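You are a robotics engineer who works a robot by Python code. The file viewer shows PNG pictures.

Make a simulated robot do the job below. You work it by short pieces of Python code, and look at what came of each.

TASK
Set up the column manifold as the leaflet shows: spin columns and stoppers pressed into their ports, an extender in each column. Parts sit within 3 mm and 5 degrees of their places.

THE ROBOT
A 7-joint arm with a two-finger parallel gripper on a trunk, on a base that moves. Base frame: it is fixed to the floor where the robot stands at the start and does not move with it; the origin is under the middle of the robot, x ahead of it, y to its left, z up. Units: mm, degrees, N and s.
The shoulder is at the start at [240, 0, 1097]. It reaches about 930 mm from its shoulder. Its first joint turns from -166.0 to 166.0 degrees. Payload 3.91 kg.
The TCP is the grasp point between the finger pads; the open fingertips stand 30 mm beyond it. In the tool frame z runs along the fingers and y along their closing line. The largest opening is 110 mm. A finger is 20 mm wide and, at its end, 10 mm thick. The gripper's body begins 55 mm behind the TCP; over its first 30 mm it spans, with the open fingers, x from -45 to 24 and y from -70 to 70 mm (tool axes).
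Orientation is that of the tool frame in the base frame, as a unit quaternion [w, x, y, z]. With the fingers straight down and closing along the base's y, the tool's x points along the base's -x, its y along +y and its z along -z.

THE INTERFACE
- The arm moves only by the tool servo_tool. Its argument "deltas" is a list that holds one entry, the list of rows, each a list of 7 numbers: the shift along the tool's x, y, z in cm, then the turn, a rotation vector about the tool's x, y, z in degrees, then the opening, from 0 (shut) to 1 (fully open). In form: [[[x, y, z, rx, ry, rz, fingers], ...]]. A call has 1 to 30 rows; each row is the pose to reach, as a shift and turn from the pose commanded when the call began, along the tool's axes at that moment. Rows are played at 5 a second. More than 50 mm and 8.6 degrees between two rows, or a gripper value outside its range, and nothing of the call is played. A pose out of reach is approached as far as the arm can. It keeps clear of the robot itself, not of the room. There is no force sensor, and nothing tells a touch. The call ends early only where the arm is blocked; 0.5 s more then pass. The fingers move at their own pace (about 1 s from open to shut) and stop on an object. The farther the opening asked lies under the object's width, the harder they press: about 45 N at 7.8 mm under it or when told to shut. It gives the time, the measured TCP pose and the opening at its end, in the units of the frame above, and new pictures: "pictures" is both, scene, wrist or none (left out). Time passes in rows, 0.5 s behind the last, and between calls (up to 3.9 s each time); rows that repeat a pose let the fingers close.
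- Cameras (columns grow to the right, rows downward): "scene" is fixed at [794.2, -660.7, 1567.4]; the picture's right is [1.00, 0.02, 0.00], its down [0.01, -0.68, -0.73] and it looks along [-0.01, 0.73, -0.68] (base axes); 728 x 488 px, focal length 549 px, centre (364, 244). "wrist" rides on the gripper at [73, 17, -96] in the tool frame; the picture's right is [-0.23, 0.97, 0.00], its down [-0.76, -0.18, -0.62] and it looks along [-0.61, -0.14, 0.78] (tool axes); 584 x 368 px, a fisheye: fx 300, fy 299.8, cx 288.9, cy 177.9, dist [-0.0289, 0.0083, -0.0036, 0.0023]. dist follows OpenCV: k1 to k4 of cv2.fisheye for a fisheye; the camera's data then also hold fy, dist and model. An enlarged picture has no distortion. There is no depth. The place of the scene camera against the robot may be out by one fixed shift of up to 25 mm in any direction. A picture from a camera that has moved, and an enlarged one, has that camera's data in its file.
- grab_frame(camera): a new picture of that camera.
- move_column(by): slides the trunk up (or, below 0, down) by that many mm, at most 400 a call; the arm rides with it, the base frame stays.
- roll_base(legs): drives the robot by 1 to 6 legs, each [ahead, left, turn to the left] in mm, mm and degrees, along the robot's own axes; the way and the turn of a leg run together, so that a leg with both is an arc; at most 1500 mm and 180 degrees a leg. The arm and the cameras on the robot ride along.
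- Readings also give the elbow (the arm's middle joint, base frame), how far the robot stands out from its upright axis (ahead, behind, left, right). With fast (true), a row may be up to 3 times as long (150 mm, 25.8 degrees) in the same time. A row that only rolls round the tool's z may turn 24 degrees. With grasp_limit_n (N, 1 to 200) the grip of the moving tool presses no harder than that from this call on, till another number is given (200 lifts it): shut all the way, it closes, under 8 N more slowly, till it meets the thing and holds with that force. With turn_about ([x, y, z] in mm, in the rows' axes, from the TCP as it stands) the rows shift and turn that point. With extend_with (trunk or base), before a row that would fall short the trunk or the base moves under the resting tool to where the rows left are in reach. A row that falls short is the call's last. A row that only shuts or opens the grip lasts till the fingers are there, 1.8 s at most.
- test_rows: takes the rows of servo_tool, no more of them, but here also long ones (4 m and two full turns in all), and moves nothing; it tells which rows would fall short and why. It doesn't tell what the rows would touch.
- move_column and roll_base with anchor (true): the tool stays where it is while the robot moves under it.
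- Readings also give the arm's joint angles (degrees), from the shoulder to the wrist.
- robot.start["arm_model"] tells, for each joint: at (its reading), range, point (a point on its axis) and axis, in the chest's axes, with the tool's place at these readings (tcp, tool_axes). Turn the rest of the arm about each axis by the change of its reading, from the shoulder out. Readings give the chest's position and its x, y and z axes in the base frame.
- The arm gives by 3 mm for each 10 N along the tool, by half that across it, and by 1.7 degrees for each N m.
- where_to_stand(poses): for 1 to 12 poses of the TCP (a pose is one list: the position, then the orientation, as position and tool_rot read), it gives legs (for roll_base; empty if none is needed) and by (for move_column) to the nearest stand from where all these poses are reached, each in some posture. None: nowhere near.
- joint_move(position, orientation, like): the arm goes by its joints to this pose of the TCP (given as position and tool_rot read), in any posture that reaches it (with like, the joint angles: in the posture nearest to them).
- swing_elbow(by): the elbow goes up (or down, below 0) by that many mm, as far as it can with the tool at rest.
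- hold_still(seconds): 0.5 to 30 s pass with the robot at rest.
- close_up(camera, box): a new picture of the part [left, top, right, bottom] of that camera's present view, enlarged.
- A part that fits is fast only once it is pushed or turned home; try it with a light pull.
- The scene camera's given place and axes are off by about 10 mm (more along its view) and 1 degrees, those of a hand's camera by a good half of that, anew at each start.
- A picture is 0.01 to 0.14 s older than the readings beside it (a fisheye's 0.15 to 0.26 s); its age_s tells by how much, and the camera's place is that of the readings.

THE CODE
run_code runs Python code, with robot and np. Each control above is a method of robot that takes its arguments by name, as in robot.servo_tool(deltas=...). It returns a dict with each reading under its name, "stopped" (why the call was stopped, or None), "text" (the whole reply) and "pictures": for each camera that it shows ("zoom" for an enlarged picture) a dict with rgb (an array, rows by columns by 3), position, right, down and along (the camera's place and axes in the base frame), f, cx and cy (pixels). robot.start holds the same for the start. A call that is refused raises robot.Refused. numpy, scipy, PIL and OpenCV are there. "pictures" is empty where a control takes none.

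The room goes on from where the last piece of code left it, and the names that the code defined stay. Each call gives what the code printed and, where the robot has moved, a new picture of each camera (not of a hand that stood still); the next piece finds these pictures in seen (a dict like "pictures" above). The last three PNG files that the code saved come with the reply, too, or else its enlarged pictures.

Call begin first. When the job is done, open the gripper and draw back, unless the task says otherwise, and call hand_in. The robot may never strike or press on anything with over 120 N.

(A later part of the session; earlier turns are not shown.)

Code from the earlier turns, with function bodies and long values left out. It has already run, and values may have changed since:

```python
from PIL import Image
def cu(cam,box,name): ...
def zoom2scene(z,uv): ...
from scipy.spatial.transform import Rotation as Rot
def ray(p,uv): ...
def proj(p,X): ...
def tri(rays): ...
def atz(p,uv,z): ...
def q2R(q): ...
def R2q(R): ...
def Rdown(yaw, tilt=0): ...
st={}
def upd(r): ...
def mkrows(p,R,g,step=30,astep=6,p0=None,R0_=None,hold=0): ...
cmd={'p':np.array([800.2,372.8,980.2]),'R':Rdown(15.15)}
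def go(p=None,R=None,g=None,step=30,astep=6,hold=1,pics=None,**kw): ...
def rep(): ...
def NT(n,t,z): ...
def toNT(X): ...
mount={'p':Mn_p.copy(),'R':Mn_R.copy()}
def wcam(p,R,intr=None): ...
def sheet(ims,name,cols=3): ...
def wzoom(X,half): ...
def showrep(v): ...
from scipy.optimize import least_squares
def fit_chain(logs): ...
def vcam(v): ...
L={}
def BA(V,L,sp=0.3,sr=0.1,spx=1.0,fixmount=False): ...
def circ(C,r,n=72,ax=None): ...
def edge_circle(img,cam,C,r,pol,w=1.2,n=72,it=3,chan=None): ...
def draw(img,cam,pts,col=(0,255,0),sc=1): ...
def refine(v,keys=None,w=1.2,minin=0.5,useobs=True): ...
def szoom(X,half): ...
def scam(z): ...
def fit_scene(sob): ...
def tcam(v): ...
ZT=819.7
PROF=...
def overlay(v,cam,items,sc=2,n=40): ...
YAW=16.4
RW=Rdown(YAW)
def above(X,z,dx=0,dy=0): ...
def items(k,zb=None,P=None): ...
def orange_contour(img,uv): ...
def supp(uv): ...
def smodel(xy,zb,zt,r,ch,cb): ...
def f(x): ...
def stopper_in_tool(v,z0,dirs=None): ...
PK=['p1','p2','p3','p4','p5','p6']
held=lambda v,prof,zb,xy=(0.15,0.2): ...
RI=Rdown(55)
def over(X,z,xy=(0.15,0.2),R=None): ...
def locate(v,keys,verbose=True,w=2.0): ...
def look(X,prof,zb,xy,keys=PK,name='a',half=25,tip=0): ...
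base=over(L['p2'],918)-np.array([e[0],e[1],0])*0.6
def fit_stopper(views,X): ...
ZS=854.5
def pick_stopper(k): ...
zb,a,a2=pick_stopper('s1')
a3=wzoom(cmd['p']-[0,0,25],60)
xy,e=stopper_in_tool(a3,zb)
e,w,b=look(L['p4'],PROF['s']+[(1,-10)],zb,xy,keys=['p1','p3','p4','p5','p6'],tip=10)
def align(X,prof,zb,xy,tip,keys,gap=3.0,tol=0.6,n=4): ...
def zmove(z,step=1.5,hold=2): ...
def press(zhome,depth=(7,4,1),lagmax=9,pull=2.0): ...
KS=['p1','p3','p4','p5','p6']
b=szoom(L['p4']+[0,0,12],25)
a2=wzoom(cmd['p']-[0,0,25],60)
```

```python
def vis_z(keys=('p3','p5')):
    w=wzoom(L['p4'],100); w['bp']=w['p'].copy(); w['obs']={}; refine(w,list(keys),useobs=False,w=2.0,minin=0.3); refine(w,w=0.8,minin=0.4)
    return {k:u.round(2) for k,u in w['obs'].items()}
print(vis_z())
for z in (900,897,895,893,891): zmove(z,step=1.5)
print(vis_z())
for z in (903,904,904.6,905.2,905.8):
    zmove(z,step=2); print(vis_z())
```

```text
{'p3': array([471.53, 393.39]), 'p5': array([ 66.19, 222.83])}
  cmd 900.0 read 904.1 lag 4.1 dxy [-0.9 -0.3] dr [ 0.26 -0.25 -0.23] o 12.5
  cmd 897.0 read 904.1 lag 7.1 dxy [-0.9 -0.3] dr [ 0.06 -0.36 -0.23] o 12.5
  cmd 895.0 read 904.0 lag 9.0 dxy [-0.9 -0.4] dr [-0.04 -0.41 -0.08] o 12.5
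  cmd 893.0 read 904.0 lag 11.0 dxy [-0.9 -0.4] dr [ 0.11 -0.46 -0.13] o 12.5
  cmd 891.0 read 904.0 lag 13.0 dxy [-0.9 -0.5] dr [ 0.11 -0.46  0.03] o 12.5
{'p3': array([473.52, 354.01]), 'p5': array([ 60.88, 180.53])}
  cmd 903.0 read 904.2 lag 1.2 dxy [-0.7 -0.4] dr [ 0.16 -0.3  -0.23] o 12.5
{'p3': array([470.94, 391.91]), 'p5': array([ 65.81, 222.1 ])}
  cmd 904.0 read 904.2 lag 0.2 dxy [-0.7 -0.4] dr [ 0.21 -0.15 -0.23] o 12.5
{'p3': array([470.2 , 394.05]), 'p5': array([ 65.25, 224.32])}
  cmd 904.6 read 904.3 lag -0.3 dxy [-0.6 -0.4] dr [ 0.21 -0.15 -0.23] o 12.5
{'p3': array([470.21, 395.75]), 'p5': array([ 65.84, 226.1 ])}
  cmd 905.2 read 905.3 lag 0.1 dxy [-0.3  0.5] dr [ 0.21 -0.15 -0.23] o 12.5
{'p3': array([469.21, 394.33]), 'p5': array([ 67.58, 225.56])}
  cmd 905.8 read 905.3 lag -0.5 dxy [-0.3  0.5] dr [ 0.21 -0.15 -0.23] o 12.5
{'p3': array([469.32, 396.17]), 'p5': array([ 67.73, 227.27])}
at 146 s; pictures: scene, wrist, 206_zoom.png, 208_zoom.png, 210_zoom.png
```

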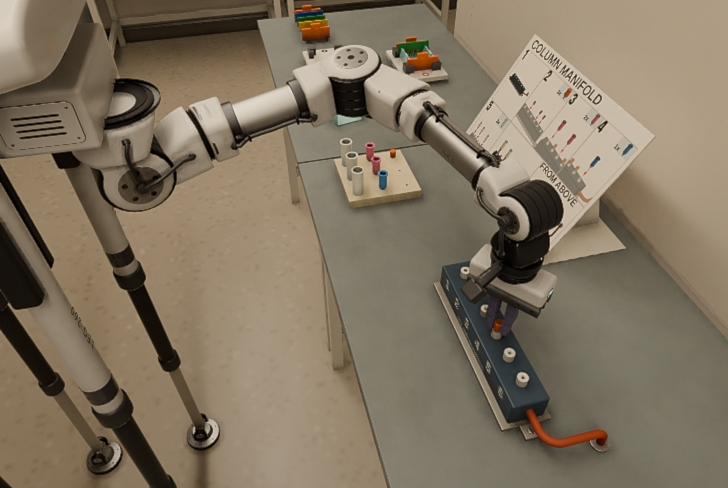

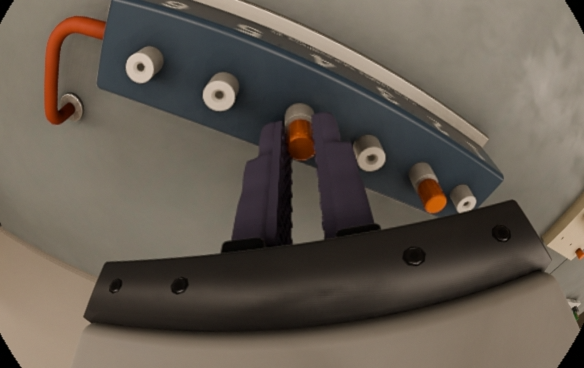

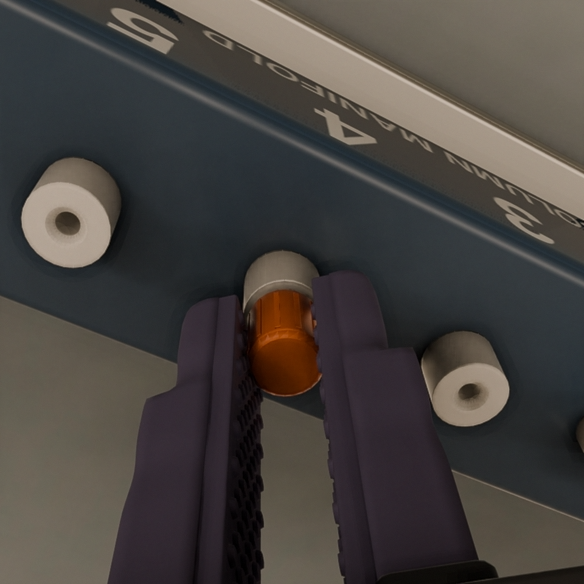

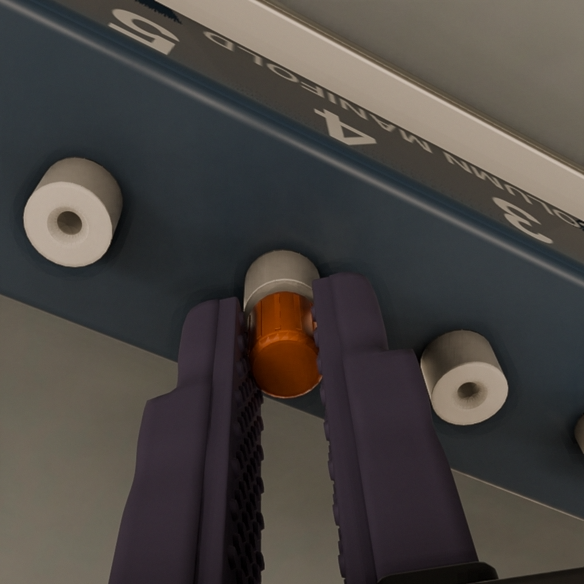

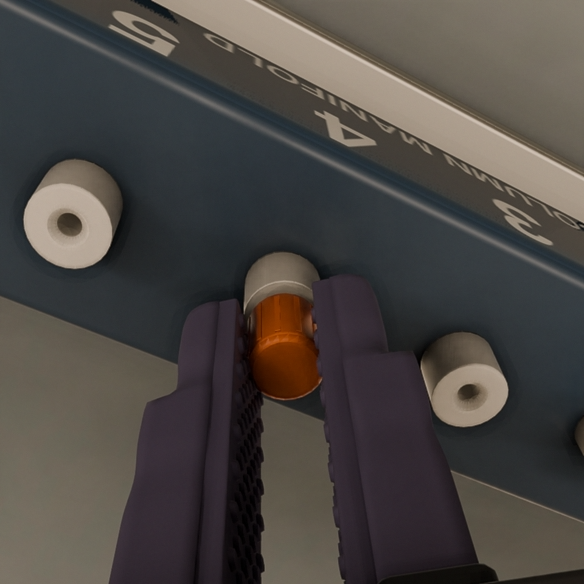

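```python
def pose_vis(X,keys,half=100,ret=False):
    # hand position from ports in view, with the held part's axis tied to the port it is in
    w=wzoom(X,half); w['bp']=w['p'].copy(); w['obs']={}; refine(w,list(keys),useobs=False,w=2.0,minin=0.3); refine(w,w=0.8,minin=0.4)
    ks=list(w['obs'])
    def f(x):
        c=wcam(np.array([X[0],X[1],0])+x[:3],Rot.from_rotvec(x[3:],degrees=True).as_matrix()@w['cR'],w)
        return np.concatenate([((proj(c,np.array([L[k] for k in ks]))-np.array([w['obs'][k] for k in ks]))/0.3).ravel(),x[:2]/0.15,x[3:]/0.15])
    s=least_squares(f,[0,0,w['p'][2],0,0,0])
    return (s.x.round(2),w) if ret else s.x.round(2)
print(pose_vis(L['p4'],['p3','p5']))
ims=[]
for z in (906.4,907.0,907.6,908.2,906,904.5,903.5,902,897,903.5):
    zmove(z,step=2); x,w=pose_vis(L['p4'],['p3','p5'],ret=True); print(x); ims.append(w['rgb'][200:440,170:410])
sheet(ims,'a',5)
```

```text
[ 2.4000e-01  1.9000e-01  9.0544e+02  9.0000e-02 -1.6000e-01 -1.0000e-01]
  cmd 906.4 read 906.6 lag 0.2 dxy [-0.7 -0. ] dr [ 0.21 -0.15 -0.23] o 12.5
[ 2.1000e-01  2.1000e-01  9.0644e+02  1.1000e-01 -1.4000e-01 -1.0000e-01]
  cmd 907.0 read 906.6 lag -0.4 dxy [-0.7 -0.1] dr [ 0.21 -0.15 -0.23] o 12.5
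[ 2.5000e-01  2.1000e-01  9.0646e+02  1.1000e-01 -1.7000e-01 -1.0000e-01]
  cmd 907.6 read 907.3 lag -0.3 dxy [-0.5  0.3] dr [ 0.21 -0.15 -0.13] o 12.5
[ 2.8000e-01  5.0000e-02  9.0713e+02  2.0000e-02 -1.9000e-01 -1.5000e-01]
  cmd 908.2 read 907.2 lag -1.0 dxy [-0.6  0.4] dr [ 0.11 -0.2  -0.23] o 12.5
[ 3.0000e-01  1.0000e-01  9.0724e+02  4.0000e-02 -2.0000e-01 -1.5000e-01]
  cmd 906.0 read 904.9 lag -1.1 dxy [-1.5  1.4] dr [ 0.16 -0.3  -0.23] o 12.5
[ 2.700e-01  1.100e-01  9.062e+02  5.000e-02 -1.800e-01 -1.400e-01]
  cmd 904.5 read 904.2 lag -0.3 dxy [-1.8  0.8] dr [ 0.11 -0.2  -0.23] o 12.5
[ 1.2000e-01  2.5000e-01  9.0423e+02  1.5000e-01 -7.0000e-02 -6.0000e-02]
  cmd 903.5 read 904.1 lag 0.6 dxy [-1.9  0.6] dr [ 0.21 -0.15 -0.08] o 12.5
[ 1.300e-01  2.200e-01  9.041e+02  1.300e-01 -8.000e-02 -8.000e-02]
  cmd 902.0 read 904.1 lag 2.1 dxy [-1.8  0.7] dr [ 0.11 -0.2  -0.23] o 12.5
[ 1.5000e-01  1.5000e-01  9.0411e+02  8.0000e-02 -9.0000e-02 -8.0000e-02]
  cmd 897.0 read 904.1 lag 7.1 dxy [-1.9  0.6] dr [ 0.16 -0.31 -0.08] o 12.5
[ 1.9000e-01  1.5000e-01  9.0401e+02  6.0000e-02 -1.2000e-01 -6.0000e-02]
  cmd 903.5 read 904.2 lag 0.7 dxy [-1.7  0.5] dr [ 0.21 -0.15 -0.23] o 12.5
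[ 2.5000e-01  1.2000e-01  9.0422e+02  5.0000e-02 -1.6000e-01 -1.3000e-01]
at 155 s; pictures: scene, wrist, a.png
```

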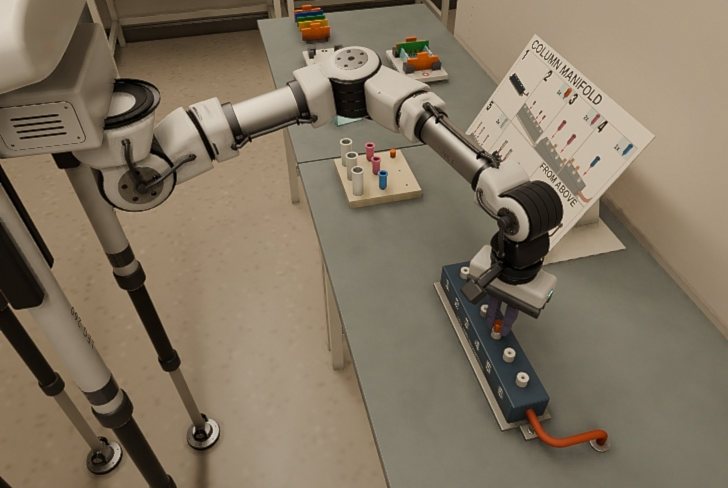

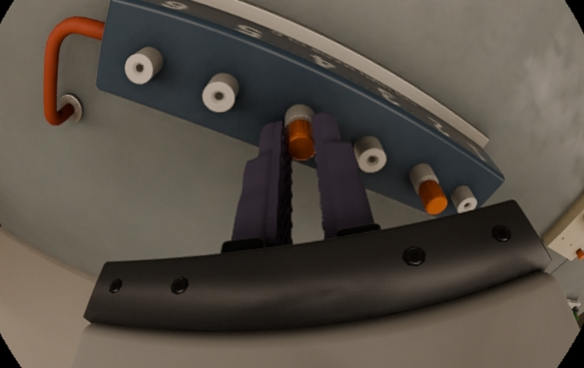

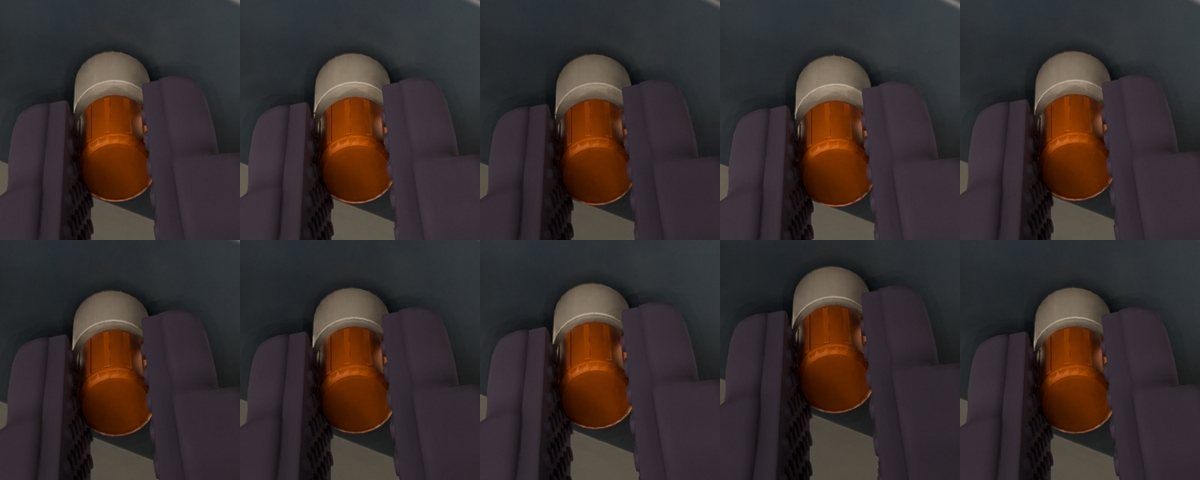

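```python
go(g=0.28,hold=4)
go(cmd['p']+[0,0,55],step=10,hold=1); rep()
Rside=Rdown(YAW,42)
Pside=NT(812,-324,885)
rows=mkrows(Pside+[0,0,60],Rside,1,p0=cmd['p'],R0_=cmd['R'])
rows+=mkrows(Pside,Rside,1,p0=cmd['p'],R0_=cmd['R'])[-1:]
print(robot.test_rows(deltas=[rows])['text'])
print(toNT(Pside+Rside@mount['p']),toNT(Pside+Rside@[10,0,30]))
```

```text
t=158.0 p=[ 974.2 -117.5  959.3] dp=[-0.8  0.9  0.8] dr=[ 0.21 -0.15 -0.23] o=30.3 j=[-18.0, 102.9, 91.9, 87.7, -102.8, -88.7, -109.4]
every row is in reach
[ 692.54852277 -314.10699188  908.19888337] [ 824.63921588 -323.71317607  856.01434917]
at 158 s; pictures: scene, wrist
```

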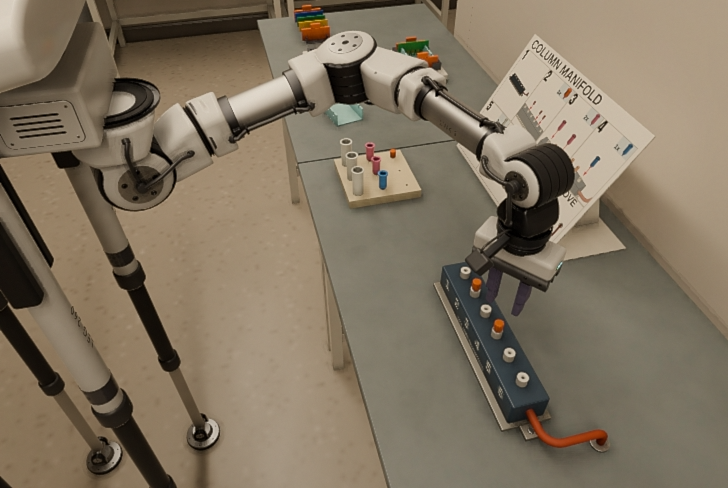

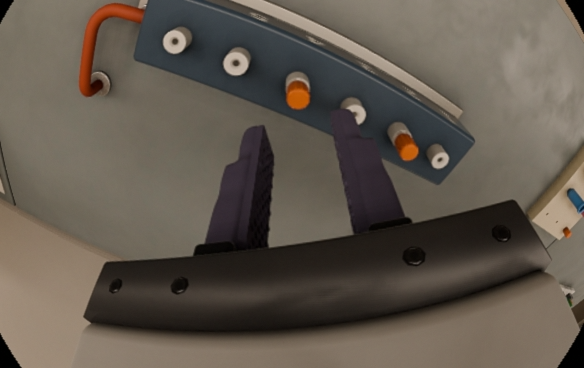

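```python
Pside=NT(835,-324,872)
go(NT(830,-324,965),Rdown(YAW,10),g=1.0,step=25)
go(Pside+[0,0,50],Rside,step=20)
go(Pside,Rside,step=15,hold=3); rep()
s2v=wzoom(L['p2']+[0,0,5],30); s4v=wzoom(L['p4']+[0,0,5],30)
def upright(v): return np.ascontiguousarray(v['rgb'][::-1,::-1])
sheet([upright(s2v),upright(s4v)],'a')
```

```text
t=164.3 p=[890.5 -95.3 873.2] dp=[-0.1 -0.   1.2] dr=[-0.25 -0.07  0.  ] o=110.0 j=[-26.4, 101.4, 106.8, 130.6, -47.3, -84.2, -114.2]
at 164 s; pictures: scene, wrist, a.png
```

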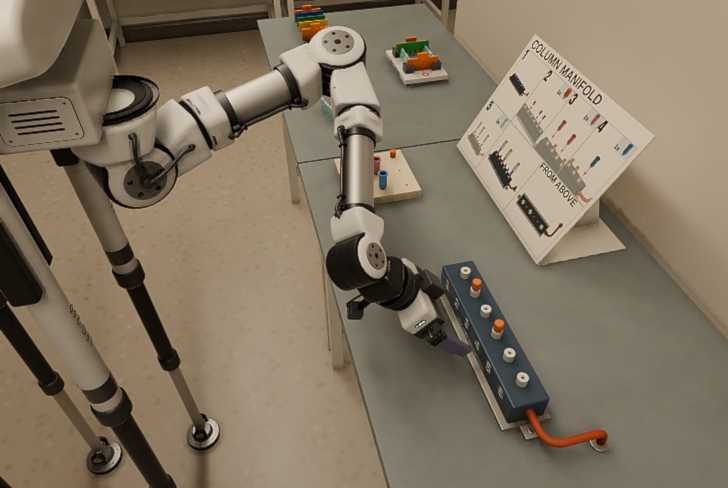

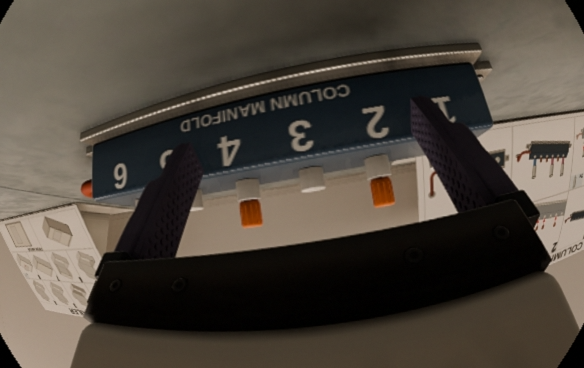

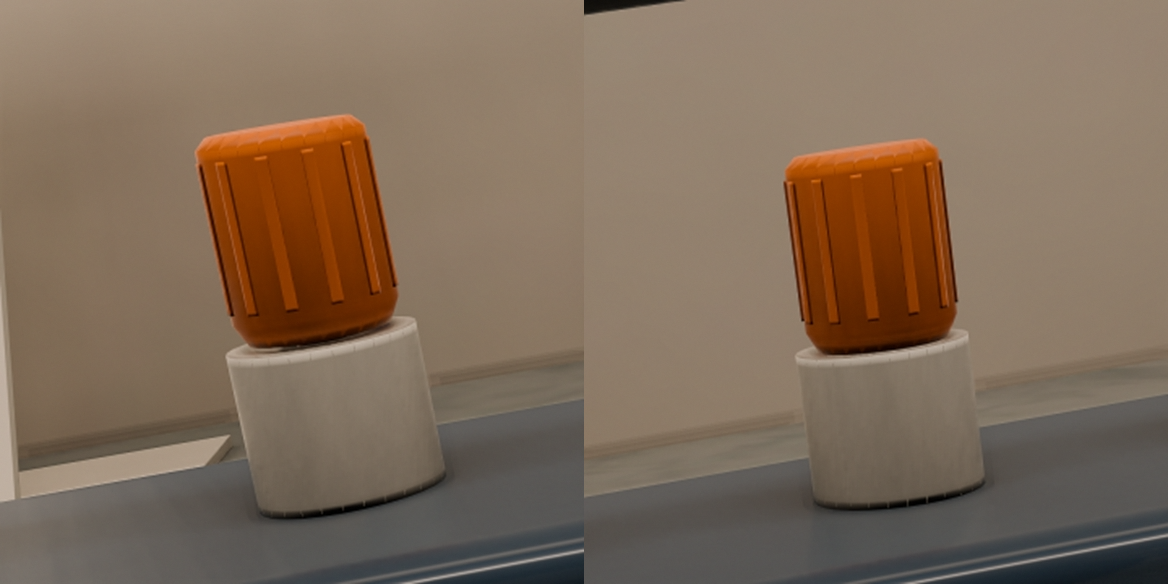

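```python
go(Pside+[0,0,60],Rside,step=20,hold=0)
go(NT(850,-340,970),Rdown(YAW,5),g=0.28,step=25,hold=0)
go(over(L['p4'],960),RI,step=25,hold=0)
def stopper_h(k):
    b=szoom(L[k]+[0,0,12],25)
    c=scam(b); pts=orange_contour(b['rgb'],proj(c,L[k]+[0,0,9])[0])
    # top edge of the outline against the seated model
    P=np.concatenate([circ(L[k]+[0,0,hh],r,60) for r,hh in PROF['s']]); u=proj(c,P)
    dv=proj(c,L[k]+[0,0,1])[0,1]-proj(c,L[k])[0,1]
    return round(float((pts[:,1].min()-u[:,1].min())/dv),2),b
def slip_test(k,zt,N=2,g=0.28,meas=None,up=4):
    go(over(L[k],zt+25),RI,g=g,step=15,hold=0)
    go(over(L[k],zt),step=8,hold=2)
    h0,b0=meas(k)
    go(g=0.0,hold=10,grasp_limit_n=N); rep()
    go(cmd['p']+[0,0,up],step=1,hold=2); rep()
    h1,b1=meas(k); print(k,'height before',h0,'after pull',h1)
    return b0,b1
b0,b1=slip_test('p4',905.5,meas=stopper_h)
sheet([b0,b1],'a')
```

```text
t=176.2 p=[ 973.7 -118.4  905.6] dp=[-1.3 -0.   0.1] dr=[-0.15 -0.21 -0.23] o=13.3 j=[-18.1, 97.2, 93.9, 89.2, -97.1, -85.9, -110.7]
t=177.6 p=[ 974.3 -118.1  909.2] dp=[-0.7  0.3 -0.3] dr=[0.   0.   0.03] o=13.2 j=[-18.0, 97.4, 93.6, 88.9, -97.5, -86.5, -110.5]
p4 height before -0.54 after pull 4.86
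at 178 s; pictures: scene, wrist, a.png
```

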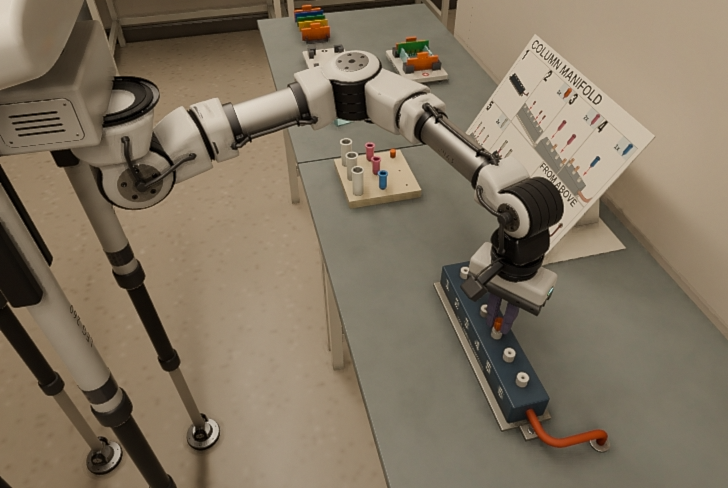

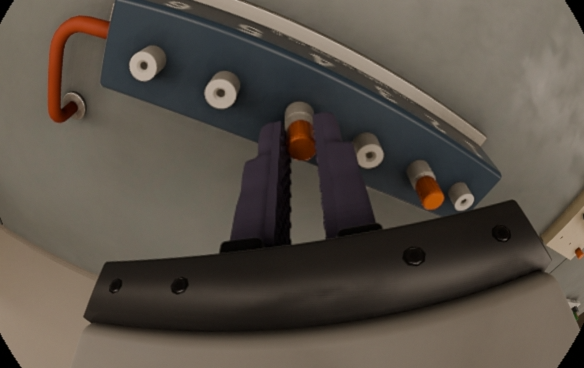

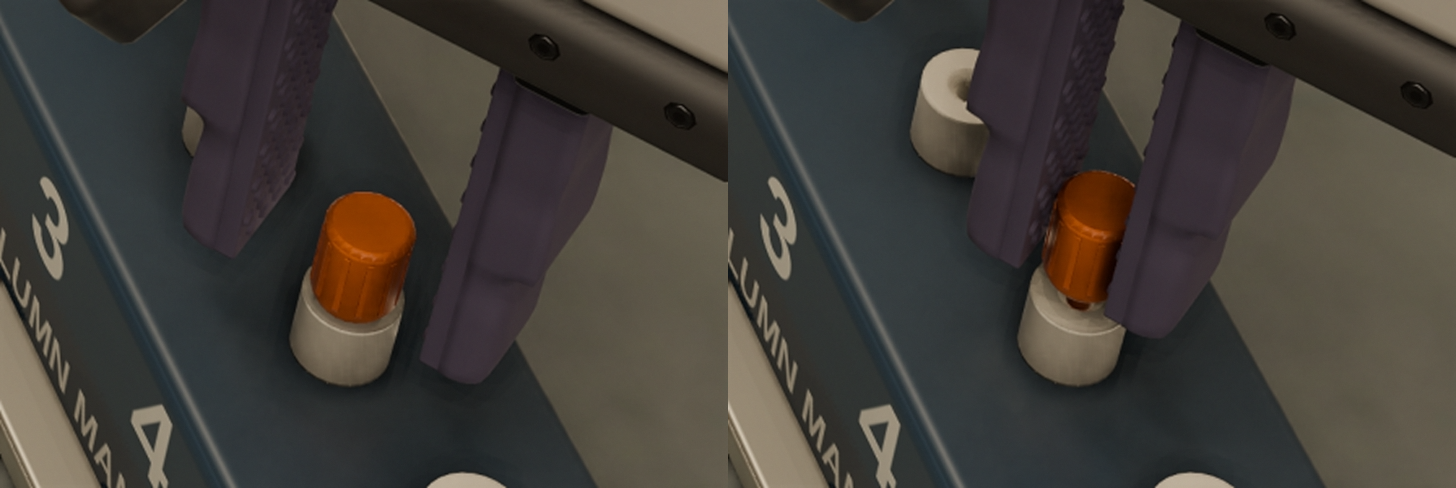

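```python
go(g=0.0,hold=4,grasp_limit_n=40)
go(cmd['p']+[0,0,14],step=2,hold=2); rep()
a3=wzoom(cmd['p']-[0,0,25],60); zb=35.0; xy,e=stopper_in_tool(a3,zb); print(xy,e)
align(L['p4'],PROF['s'],zb,xy,10,KS)
def pv(X,keys,xy):
    w=wzoom(X,100); w['bp']=w['p'].copy(); w['obs']={}; refine(w,list(keys),useobs=False,w=2.0,minin=0.3); refine(w,w=0.8,minin=0.4)
    ks=list(w['obs']); X0=np.array([X[0],X[1],0])-w['cR']@[xy[0],xy[1],0]
    def f(x):
        c=wcam(X0+x[:3],Rot.from_rotvec(x[3:],degrees=True).as_matrix()@w['cR'],w)
        return np.concatenate([((proj(c,np.array([L[k] for k in ks]))-np.array([w['obs'][k] for k in ks]))/0.3).ravel(),x[:2]/0.15,x[3:]/0.15])
    s=least_squares(f,[0,0,w['p'][2],0,0,0])
    return round(float(s.x[2]),2),w
np.set_printoptions(suppress=True)
for z in (911,908,907,906,905,904,903,902,900,898):
    zmove(z,step=1.5); print('     vis z',pv(L['p4'],['p3','p5'],xy)[0])
print(stopper_h('p4')[0])
sheet([wzoom(cmd['p']-[0,0,25],60)],'a')
```

```text
t=180.5 p=[ 973.6 -117.7  923.6] dp=[-1.4  0.7  0.1] dr=[0.   0.   0.03] o=12.0 j=[-18.0, 98.2, 92.4, 88.7, -98.2, -87.7, -110.4]
[-0.20984246  0.15562442] 0.7465599622604966
locate ['p3', 'p4', 'p5', 'p6'] off ntz [-0.45  0.08 -0.5 ] read [-1.1  -0.03 -0.26] [ 0.02 -0.   -0.04] res 0.43
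  tip err [-0.14  0.29  3.  ]
  cmd 911.0 read 911.3 lag 0.3 dxy [-1.3 -0.2] dr [0.   0.   0.03] o 12.0
     vis z 910.31
  cmd 908.0 read 906.3 lag -1.7 dxy [-0.3  0.1] dr [0.   0.   0.03] o 12.0
     vis z 907.06
  cmd 907.0 read 906.6 lag -0.4 dxy [-0.3  1. ] dr [-0.2  -0.11 -0.13] o 12.0
     vis z 906.18
  cmd 906.0 read 904.1 lag -1.9 dxy [-1.  0.] dr [-0.26 -0.   -0.08] o 12.0
     vis z 905.42
  cmd 905.0 read 904.1 lag -0.9 dxy [-1.  0.] dr [-0.1  -0.05 -0.08] o 12.0
     vis z 904.91
  cmd 904.0 read 904.1 lag 0.1 dxy [-1.  0.] dr [-0.1  -0.05 -0.08] o 12.0
     vis z 904.93
  cmd 903.0 read 904.1 lag 1.1 dxy [-1.  0.] dr [-0.1  -0.05 -0.08] o 12.0
     vis z 904.91
  cmd 902.0 read 904.1 lag 2.1 dxy [-1.  0.] dr [-0.1  -0.05 -0.08] o 12.0
     vis z 904.92
  cmd 900.0 read 904.1 lag 4.1 dxy [-1.1  0.2] dr [-0.2  -0.36 -0.23] o 12.0
     vis z 904.86
  cmd 898.0 read 904.1 lag 6.1 dxy [-1.1  0.2] dr [-0.2  -0.36 -0.23] o 12.0
     vis z 904.81
0.15
at 190 s; pictures: scene, wrist, a.png
```

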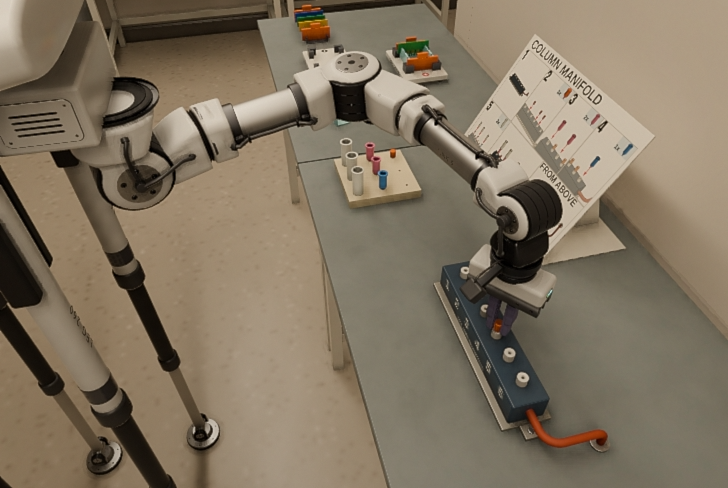

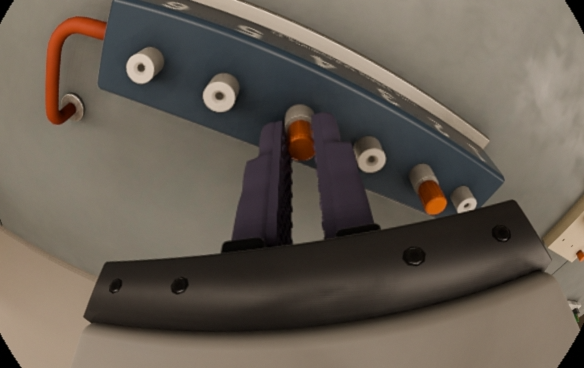

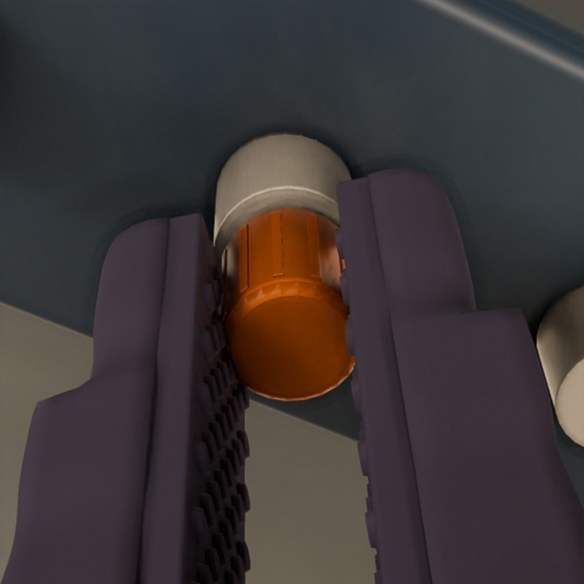

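```python
zmove(904.7,step=2)
go(g=0.22,hold=3)
h0,b0=stopper_h('p4')
go(g=0.0,hold=10,grasp_limit_n=2); rep()
go(cmd['p']+[0,0,4],step=1,hold=2); rep()
h1,b1=stopper_h('p4'); print(h0,h1)
sheet([b0,b1],'a')
```

```text
cmd 904.7 read 904.1 lag -0.6 dxy [-1.   0.1] dr [-0.25 -0.26 -0.23] o 12.0
t=196.5 p=[ 974.2 -118.1  905.4] dp=[-0.8  0.3  0.7] dr=[-0.25 -0.26 -0.23] o=13.6 j=[-18.2, 97.3, 93.9, 89.0, -97.4, -86.0, -110.4]
t=197.8 p=[ 974.2 -117.2  910.6] dp=[-0.8  1.2  1.9] dr=[-0.26 -0.   -0.08] o=13.6 j=[-18.1, 97.5, 93.5, 88.9, -97.7, -86.4, -110.4]
0.15 4.43
at 198 s; pictures: scene, wrist, a.png
```

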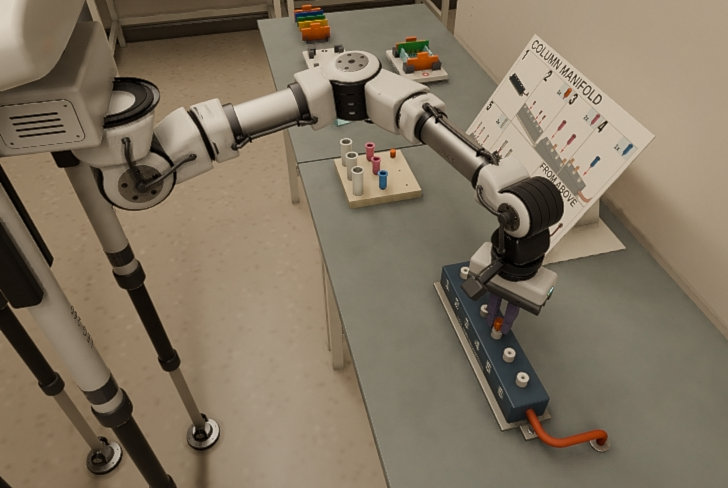

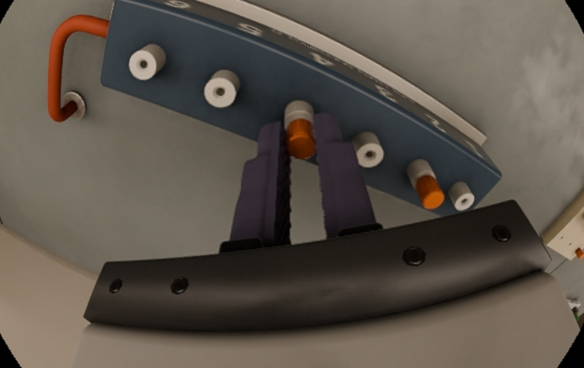

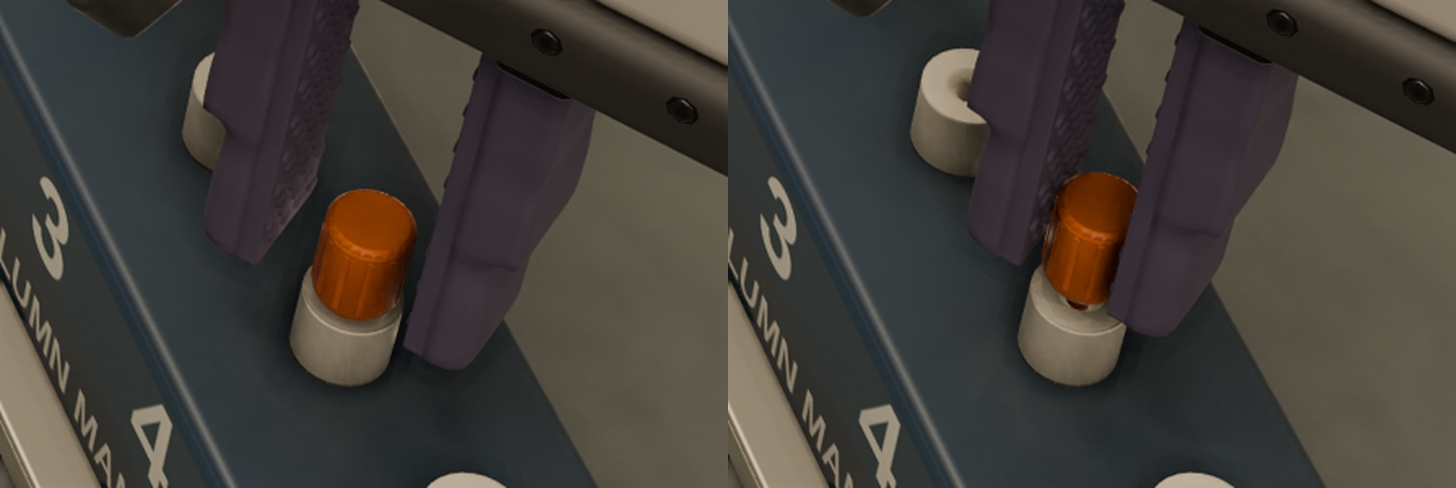

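```python
def trial(k,keys,lagp,maxpull=6):
    global xy
    go(g=0.0,hold=3,grasp_limit_n=45)
    go([cmd['p'][0],cmd['p'][1],924],step=2,hold=2)
    a3=wzoom(cmd['p']-[0,0,25],60); xy,e=stopper_in_tool(a3,zb); print('in tool',xy.round(2))
    align(L[k],PROF['s'],zb,xy,10,KS)
    for z in (910,907,905,903.5): zmove(z,step=1.5)
    zs=pv(L[k],keys,xy)[0]; print('vis',zs,'h',stopper_h(k)[0])
    z=zs-2
    while z>zs-lagp+0.01:
        z=max(z-2.5,zs-lagp); zmove(z,step=1.25)
    zs=pv(L[k],keys,xy)[0]; print('vis',zs,'h',stopper_h(k)[0])
    zmove(zs-1,step=3); r0=st['p'][2]
    z=zs-0.4
    while z<zs+maxpull:
        z+=0.4; zmove(z,hold=1)
        if abs(st['p'][2]-r0)>0.25:
            v=pv(L[k],keys,xy)[0]; print('moved: vis',v,'rise',round(v-zs,2),'cmd pull',round(z-zs,2))
            if v-zs>0.4: return
            r0=st['p'][2]
    print('held')
trial('p4',['p3','p5'],12)
```

```text
in tool [0.56 0.13]
locate ['p3', 'p4', 'p5', 'p6'] off ntz [-0.62  0.51  0.19] read [-1.98  0.93 -0.26] [-0.02 -0.02 -0.04] res 0.4
  tip err [-0.89  0.18  3.69]
locate ['p3', 'p4', 'p5'] off ntz [-0.23  0.5   0.06] read [-0.88  1.32  0.24] [-0.02 -0.01 -0.01] res 0.41
  tip err [0.13 0.04 3.56]
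  cmd 910.0 read 910.4 lag 0.4 dxy [-2.2  0.7] dr [-0.36 -0.06 -0.08] o 12.4
  cmd 907.0 read 906.7 lag -0.3 dxy [-1.3 -0.3] dr [-0.26 -0.   -0.08] o 12.4
  cmd 905.0 read 906.2 lag 1.2 dxy [-1.   0.2] dr [-0.26 -0.   -0.08] o 12.4
  cmd 903.5 read 906.2 lag 2.7 dxy [-1.1  0.2] dr [-0.1  -0.31  0.03] o 12.4
vis 905.09 h 0.15
  cmd 900.6 read 906.2 lag 5.6 dxy [-1.1  0.1] dr [-0.41 -0.21 -0.23] o 12.4
  cmd 898.1 read 906.2 lag 8.1 dxy [-1.1  0.2] dr [-0.41 -0.21 -0.13] o 12.4
  cmd 895.6 read 906.2 lag 10.6 dxy [-1.2  0.3] dr [-0.46 -0.37 -0.13] o 12.4
  cmd 893.1 read 906.2 lag 13.1 dxy [-1.2  0.2] dr [-0.35 -0.31 -0.08] o 12.4
vis 905.02 h -0.02
  cmd 904.0 read 906.2 lag 2.2 dxy [-1.   0.1] dr [-0.15  0.05 -0.08] o 12.4
  cmd 905.0 read 906.2 lag 1.2 dxy [-1.   0.1] dr [-0.26 -0.   -0.08] o 12.4
  cmd 905.4 read 906.2 lag 0.8 dxy [-1.   0.1] dr [-0.26 -0.   -0.08] o 12.4
  cmd 905.8 read 906.2 lag 0.4 dxy [-1.   0.1] dr [-0.26 -0.   -0.08] o 12.4
  cmd 906.2 read 906.2 lag -0.0 dxy [-1.   0.1] dr [-0.26 -0.   -0.08] o 12.4
  cmd 906.6 read 906.2 lag -0.4 dxy [-1.   0.1] dr [-0.21  0.15 -0.08] o 12.4
  cmd 907.0 read 906.2 lag -0.8 dxy [-1.   0.1] dr [-0.21  0.15 -0.08] o 12.4
  cmd 907.4 read 906.2 lag -1.2 dxy [-0.9 -0. ] dr [-0.05  0.1  -0.23] o 12.4
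  cmd 907.8 read 906.2 lag -1.6 dxy [-1.  0.] dr [-0.21  0.15 -0.23] o 12.4
  cmd 908.2 read 908.9 lag 0.7 dxy [-1.5 -0.1] dr [-0.2  -0.11 -0.13] o 12.4
moved: vis 908.88 rise 3.86 cmd pull 3.2
at 217 s; pictures: scene, wrist, 306_zoom.png, 307_zoom.png, 318_zoom.png
```

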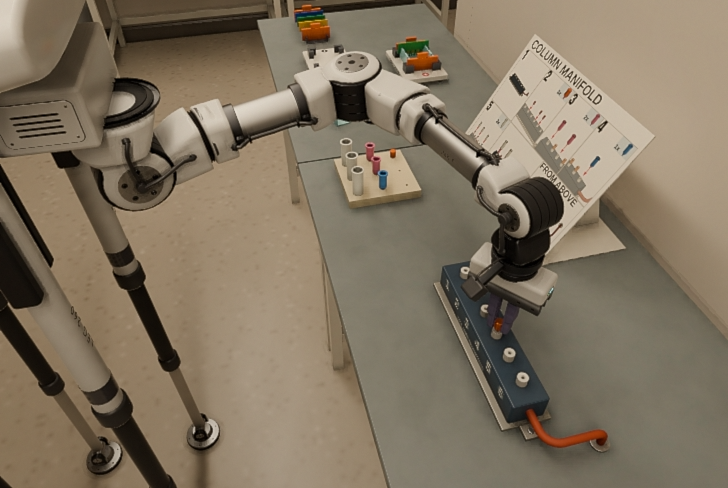

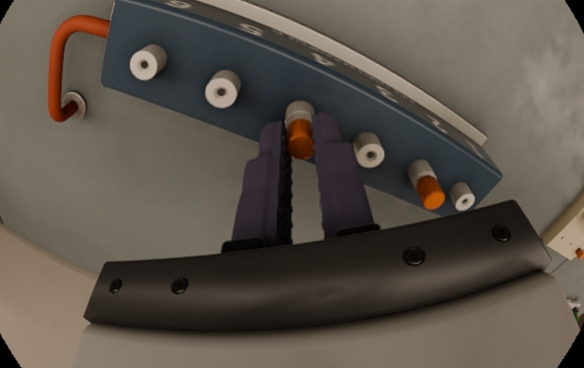

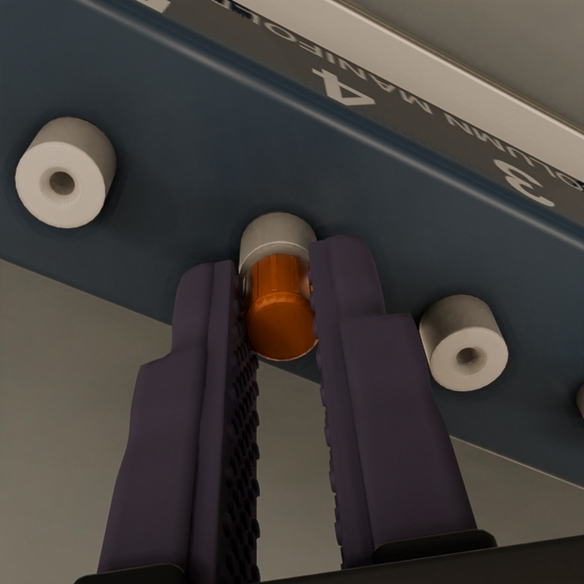

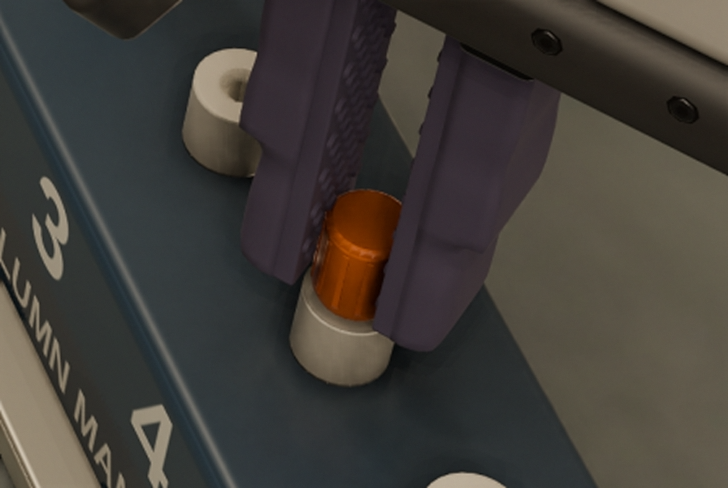

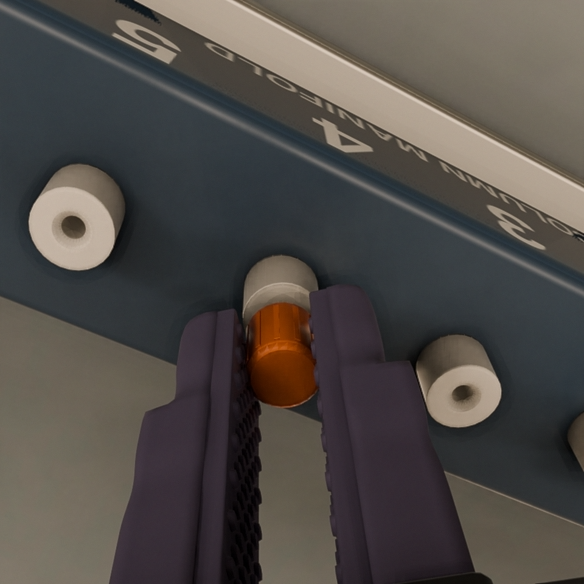

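```python
trial('p4',['p3','p5'],3.0)
Image.fromarray(np.zeros((8,8,3),np.uint8)).save('a.png')
```

```text
in tool [0.52 0.13]
locate ['p3', 'p5'] off ntz [-0.3   0.22  0.25] read [-1.36  0.31  0.54] [-0.01 -0.01 -0.  ] res 0.4
  tip err [ 0.09 -0.2   3.75]
  cmd 910.0 read 909.9 lag -0.1 dxy [-0.5  0.2] dr [-0.31 -0.16 -0.08] o 12.4
  cmd 907.0 read 906.9 lag -0.1 dxy [-2.4 -0.2] dr [-0.15 -0.21 -0.08] o 12.4
  cmd 905.0 read 905.3 lag 0.3 dxy [-1.5  0.5] dr [-0.15 -0.21 -0.08] o 12.4
  cmd 903.5 read 905.3 lag 1.8 dxy [-1.5  0.5] dr [-0.15 -0.21 -0.08] o 12.4
vis 905.11 h 0.06
  cmd 902.1 read 905.3 lag 3.2 dxy [-1.6  0.5] dr [-0.15 -0.21 -0.08] o 12.4
vis 905.07 h 0.06
  cmd 904.1 read 905.3 lag 1.2 dxy [-1.5  0.5] dr [-0.15 -0.21 -0.08] o 12.4
  cmd 905.1 read 905.3 lag 0.2 dxy [-1.5  0.5] dr [-0.15 -0.21 -0.08] o 12.4
  cmd 905.5 read 905.3 lag -0.2 dxy [-1.5  0.5] dr [-0.31 -0.16 -0.08] o 12.4
  cmd 905.9 read 905.3 lag -0.6 dxy [-1.5  0.5] dr [-0.31 -0.16 -0.08] o 12.4
  cmd 906.3 read 905.3 lag -1.0 dxy [-1.5  0.5] dr [-0.31 -0.16 -0.08] o 12.4
  cmd 906.7 read 905.3 lag -1.4 dxy [-1.5  0.5] dr [-0.2  -0.11 -0.08] o 12.4
  cmd 907.1 read 905.3 lag -1.8 dxy [-1.5  0.6] dr [-0.3  -0.16 -0.23] o 12.4
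  cmd 907.5 read 905.3 lag -2.2 dxy [-1.5  0.5] dr [-0.15  0.05 -0.08] o 12.4
  cmd 907.9 read 905.3 lag -2.6 dxy [-1.5  0.5] dr [-0.15  0.05 -0.08] o 12.4
  cmd 908.3 read 905.3 lag -3.0 dxy [-1.5  0.5] dr [-0.15  0.05 -0.08] o 12.4
  cmd 908.7 read 908.8 lag 0.1 dxy [-0.1  0.3] dr [-0.2  -0.11 -0.08] o 12.4
moved: vis 908.67 rise 3.6 cmd pull 3.6
at 232 s; pictures: scene, wrist, a.png
```

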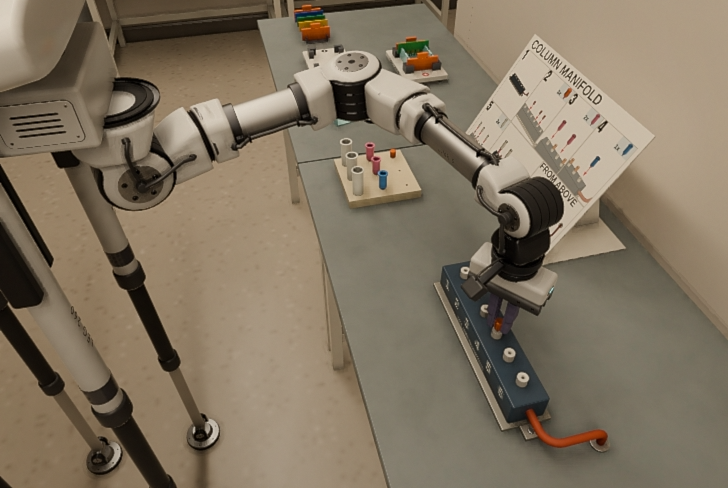

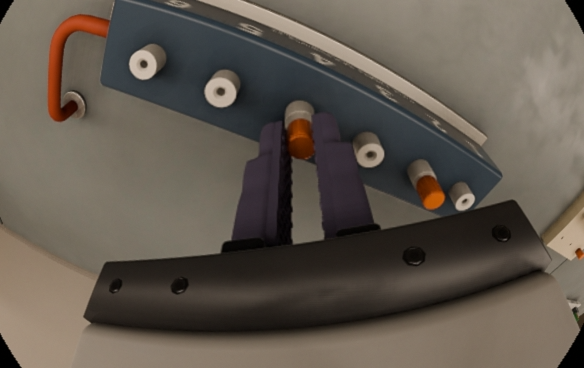

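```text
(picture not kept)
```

```python
def press(zhome,depth=(6,3.5),lagmax=5,pull=1.3,early=2.4):
    for d in depth:
        lag=zmove(zhome+d)
        if lag>early: print('resists early'); zmove(cmd['p'][2]+6,step=2); return False
    for i in range(10):
        lag=zmove(cmd['p'][2]-1.5,step=0.75)
        if lag>lagmax-0.5: break
    z0=st['p'][2]; print('stop at',z0,'expected',round(zhome,1))
    zmove(z0-1.0,step=2,hold=1); r0=st['p'][2]
    zmove(min(z0,zhome+0.5)+pull,step=0.8); mv=st['p'][2]-r0
    print('pull: moved',round(mv,2))
    zmove(z0-3.5,step=1.5,hold=1); zmove(z0-0.8,step=2,hold=1)
    return abs(mv)<0.3
zmove(924,step=2)
a3=wzoom(cmd['p']-[0,0,25],60); xy,e=stopper_in_tool(a3,zb); print('in tool',xy.round(2))
align(L['p4'],PROF['s'],zb,xy,10,KS)
ok=press(905.1); print(ok,stopper_h('p4')[0])
if ok:
    go(g=0.28,hold=4); go(cmd['p']+[0,0,55],step=8,hold=1); rep()
    h4,b4=stopper_h('p4'); h2,b2=stopper_h('p2'); print(h4,h2); sheet([b2,b4],'a')
```

```text
cmd 924.0 read 923.6 lag -0.4 dxy [-1.  0.] dr [-0.2  -0.11 -0.08] o 12.4
in tool [0.53 0.14]
locate ['p3', 'p4', 'p5'] off ntz [-0.14  0.32  0.04] read [-0.3   0.02  0.24] [-0.01 -0.    0.  ] res 0.24
  tip err [ 0.24 -0.09  3.54]
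  cmd 911.1 read 912.6 lag 1.5 dxy [-1.2  1.1] dr [-0.2  -0.11 -0.08] o 12.4
  cmd 908.6 read 909.2 lag 0.6 dxy [-1.3  0.6] dr [-0.2  -0.11 -0.08] o 12.4
  cmd 907.1 read 906.8 lag -0.3 dxy [-0.5  0.7] dr [-0.2  -0.11 -0.08] o 12.4
  cmd 905.6 read 906.3 lag 0.7 dxy [-1.1 -0.1] dr [-0.2  -0.11 -0.08] o 12.4
  cmd 904.1 read 906.1 lag 2.0 dxy [-1.2 -0.2] dr [-0.26 -0.   -0.08] o 12.4
  cmd 902.6 read 906.1 lag 3.5 dxy [-1.3 -0.1] dr [-0.2  -0.11 -0.08] o 12.4
  cmd 901.1 read 906.1 lag 5.0 dxy [-1.3 -0.1] dr [-0.31 -0.16 -0.08] o 12.4
stop at 906.1 expected 905.1
  cmd 905.1 read 906.1 lag 1.0 dxy [-1.2 -0.2] dr [-0.2  -0.11 -0.08] o 12.4
  cmd 906.9 read 906.1 lag -0.8 dxy [-1.2 -0.2] dr [-0.26 -0.   -0.08] o 12.4
pull: moved 0.0
  cmd 902.6 read 906.1 lag 3.5 dxy [-1.3 -0.1] dr [-0.35 -0.31 -0.13] o 12.4
  cmd 905.3 read 906.1 lag 0.8 dxy [-1.2 -0.2] dr [-0.3  -0.16 -0.13] o 12.4
True 0.06
t=248.3 p=[ 973.3 -119.4  959.2] dp=[-2.3 -1.1 -1.1] dr=[-0.2  -0.11 -0.23] o=30.4 j=[-17.9, 101.5, 90.2, 87.5, -101.6, -90.1, -109.7]
0.23 0.13
at 248 s; pictures: scene, wrist, a.png
```

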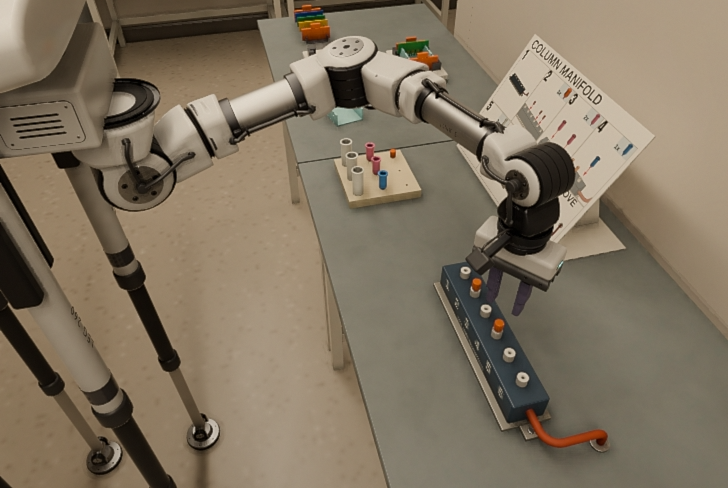

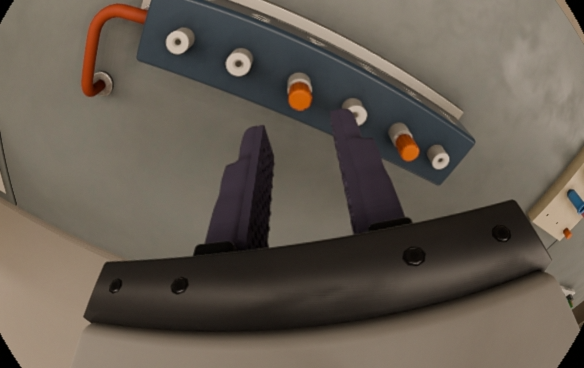

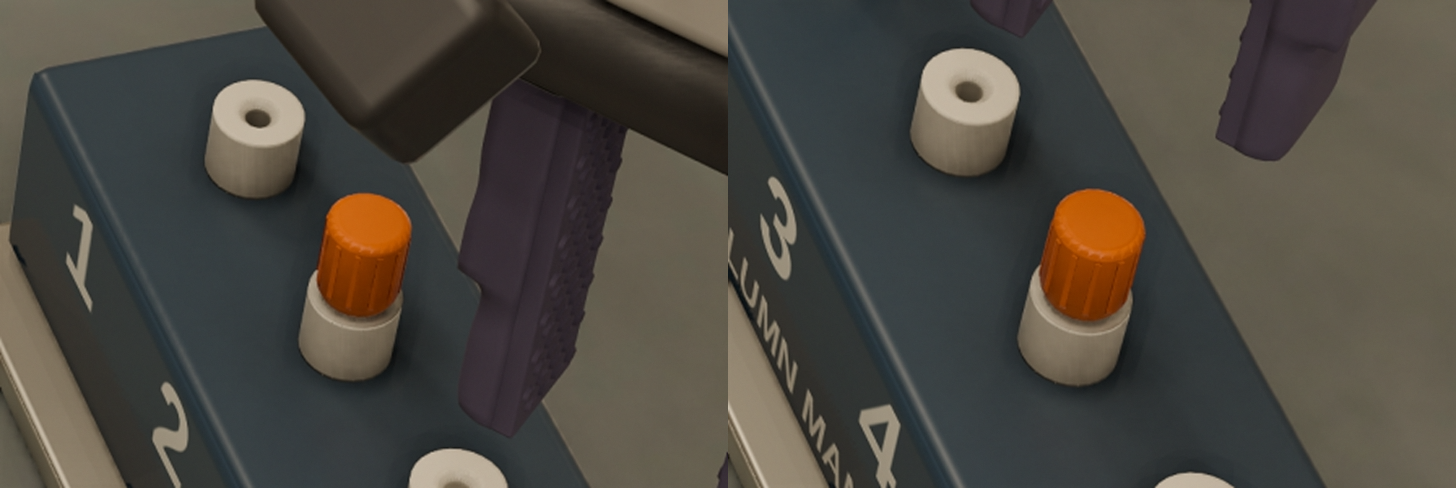

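```python
zb,a,a2=pick_stopper('s2')
go(over(L['p5'],960),RI,step=25,hold=1)
go(over(L['p5'],925),step=12,hold=3); rep()
a3=wzoom(cmd['p']-[0,0,25],60); zb=34.8; xy,e=stopper_in_tool(a3,zb); print(xy,e,zb)
KS=['p1','p3','p5','p6']
e,w,b=look(L['p5'],PROF['s']+[(1,-10)],zb,xy,keys=KS,tip=10)
```

```text
t=255.0 p=[811.2 417.4 853. ] dp=[-1.  -0.2 -1.5] dr=[0.23 0.03 0.04] o=30.4 j=[-75.8, 88.6, 91.7, 86.2, -88.6, -88.1, -12.2]
in tool [0.68 0.22] 0.68
t=257.2 p=[811.2 417.4 853.1] dp=[-1.  -0.2 -1.4] dr=[0.23 0.03 0.04] o=12.4 j=[-75.8, 88.6, 91.7, 86.2, -88.6, -88.1, -12.2]
gripped (array([0.60481343, 0.21289759]), np.float64(1.7726209152905739))
t=260.2 p=[809.1 417.6 958.5] dp=[-3.1 -0.  -1. ] dr=[0.23 0.03 0.04] o=12.4 j=[-75.6, 96.5, 84.8, 85.0, -96.0, -95.6, -11.8]
lifted (array([0.36923714, 0.57664705]), np.float64(2.460507440046122))
t=266.9 p=[ 986.4 -160.8  926.7] dp=[-1.  -0.3  1.7] dr=[ 0.1   0.05 -0.08] o=12.4 j=[-11.2, 98.7, 92.8, 82.5, -99.0, -88.5, -111.1]
[-0.50336438  0.09436071] 0.7786866400576571 34.8
locate ['p3', 'p5', 'p6'] off ntz [-0.12  0.28  0.89] read [-1.04 -0.02  1.7 ] [-0.02 -0.02 -0.05] res 0.58
tip - target (n,t,z) [ 0.46  0.6  11.38]
at 267 s; pictures: scene, wrist, a.png
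```

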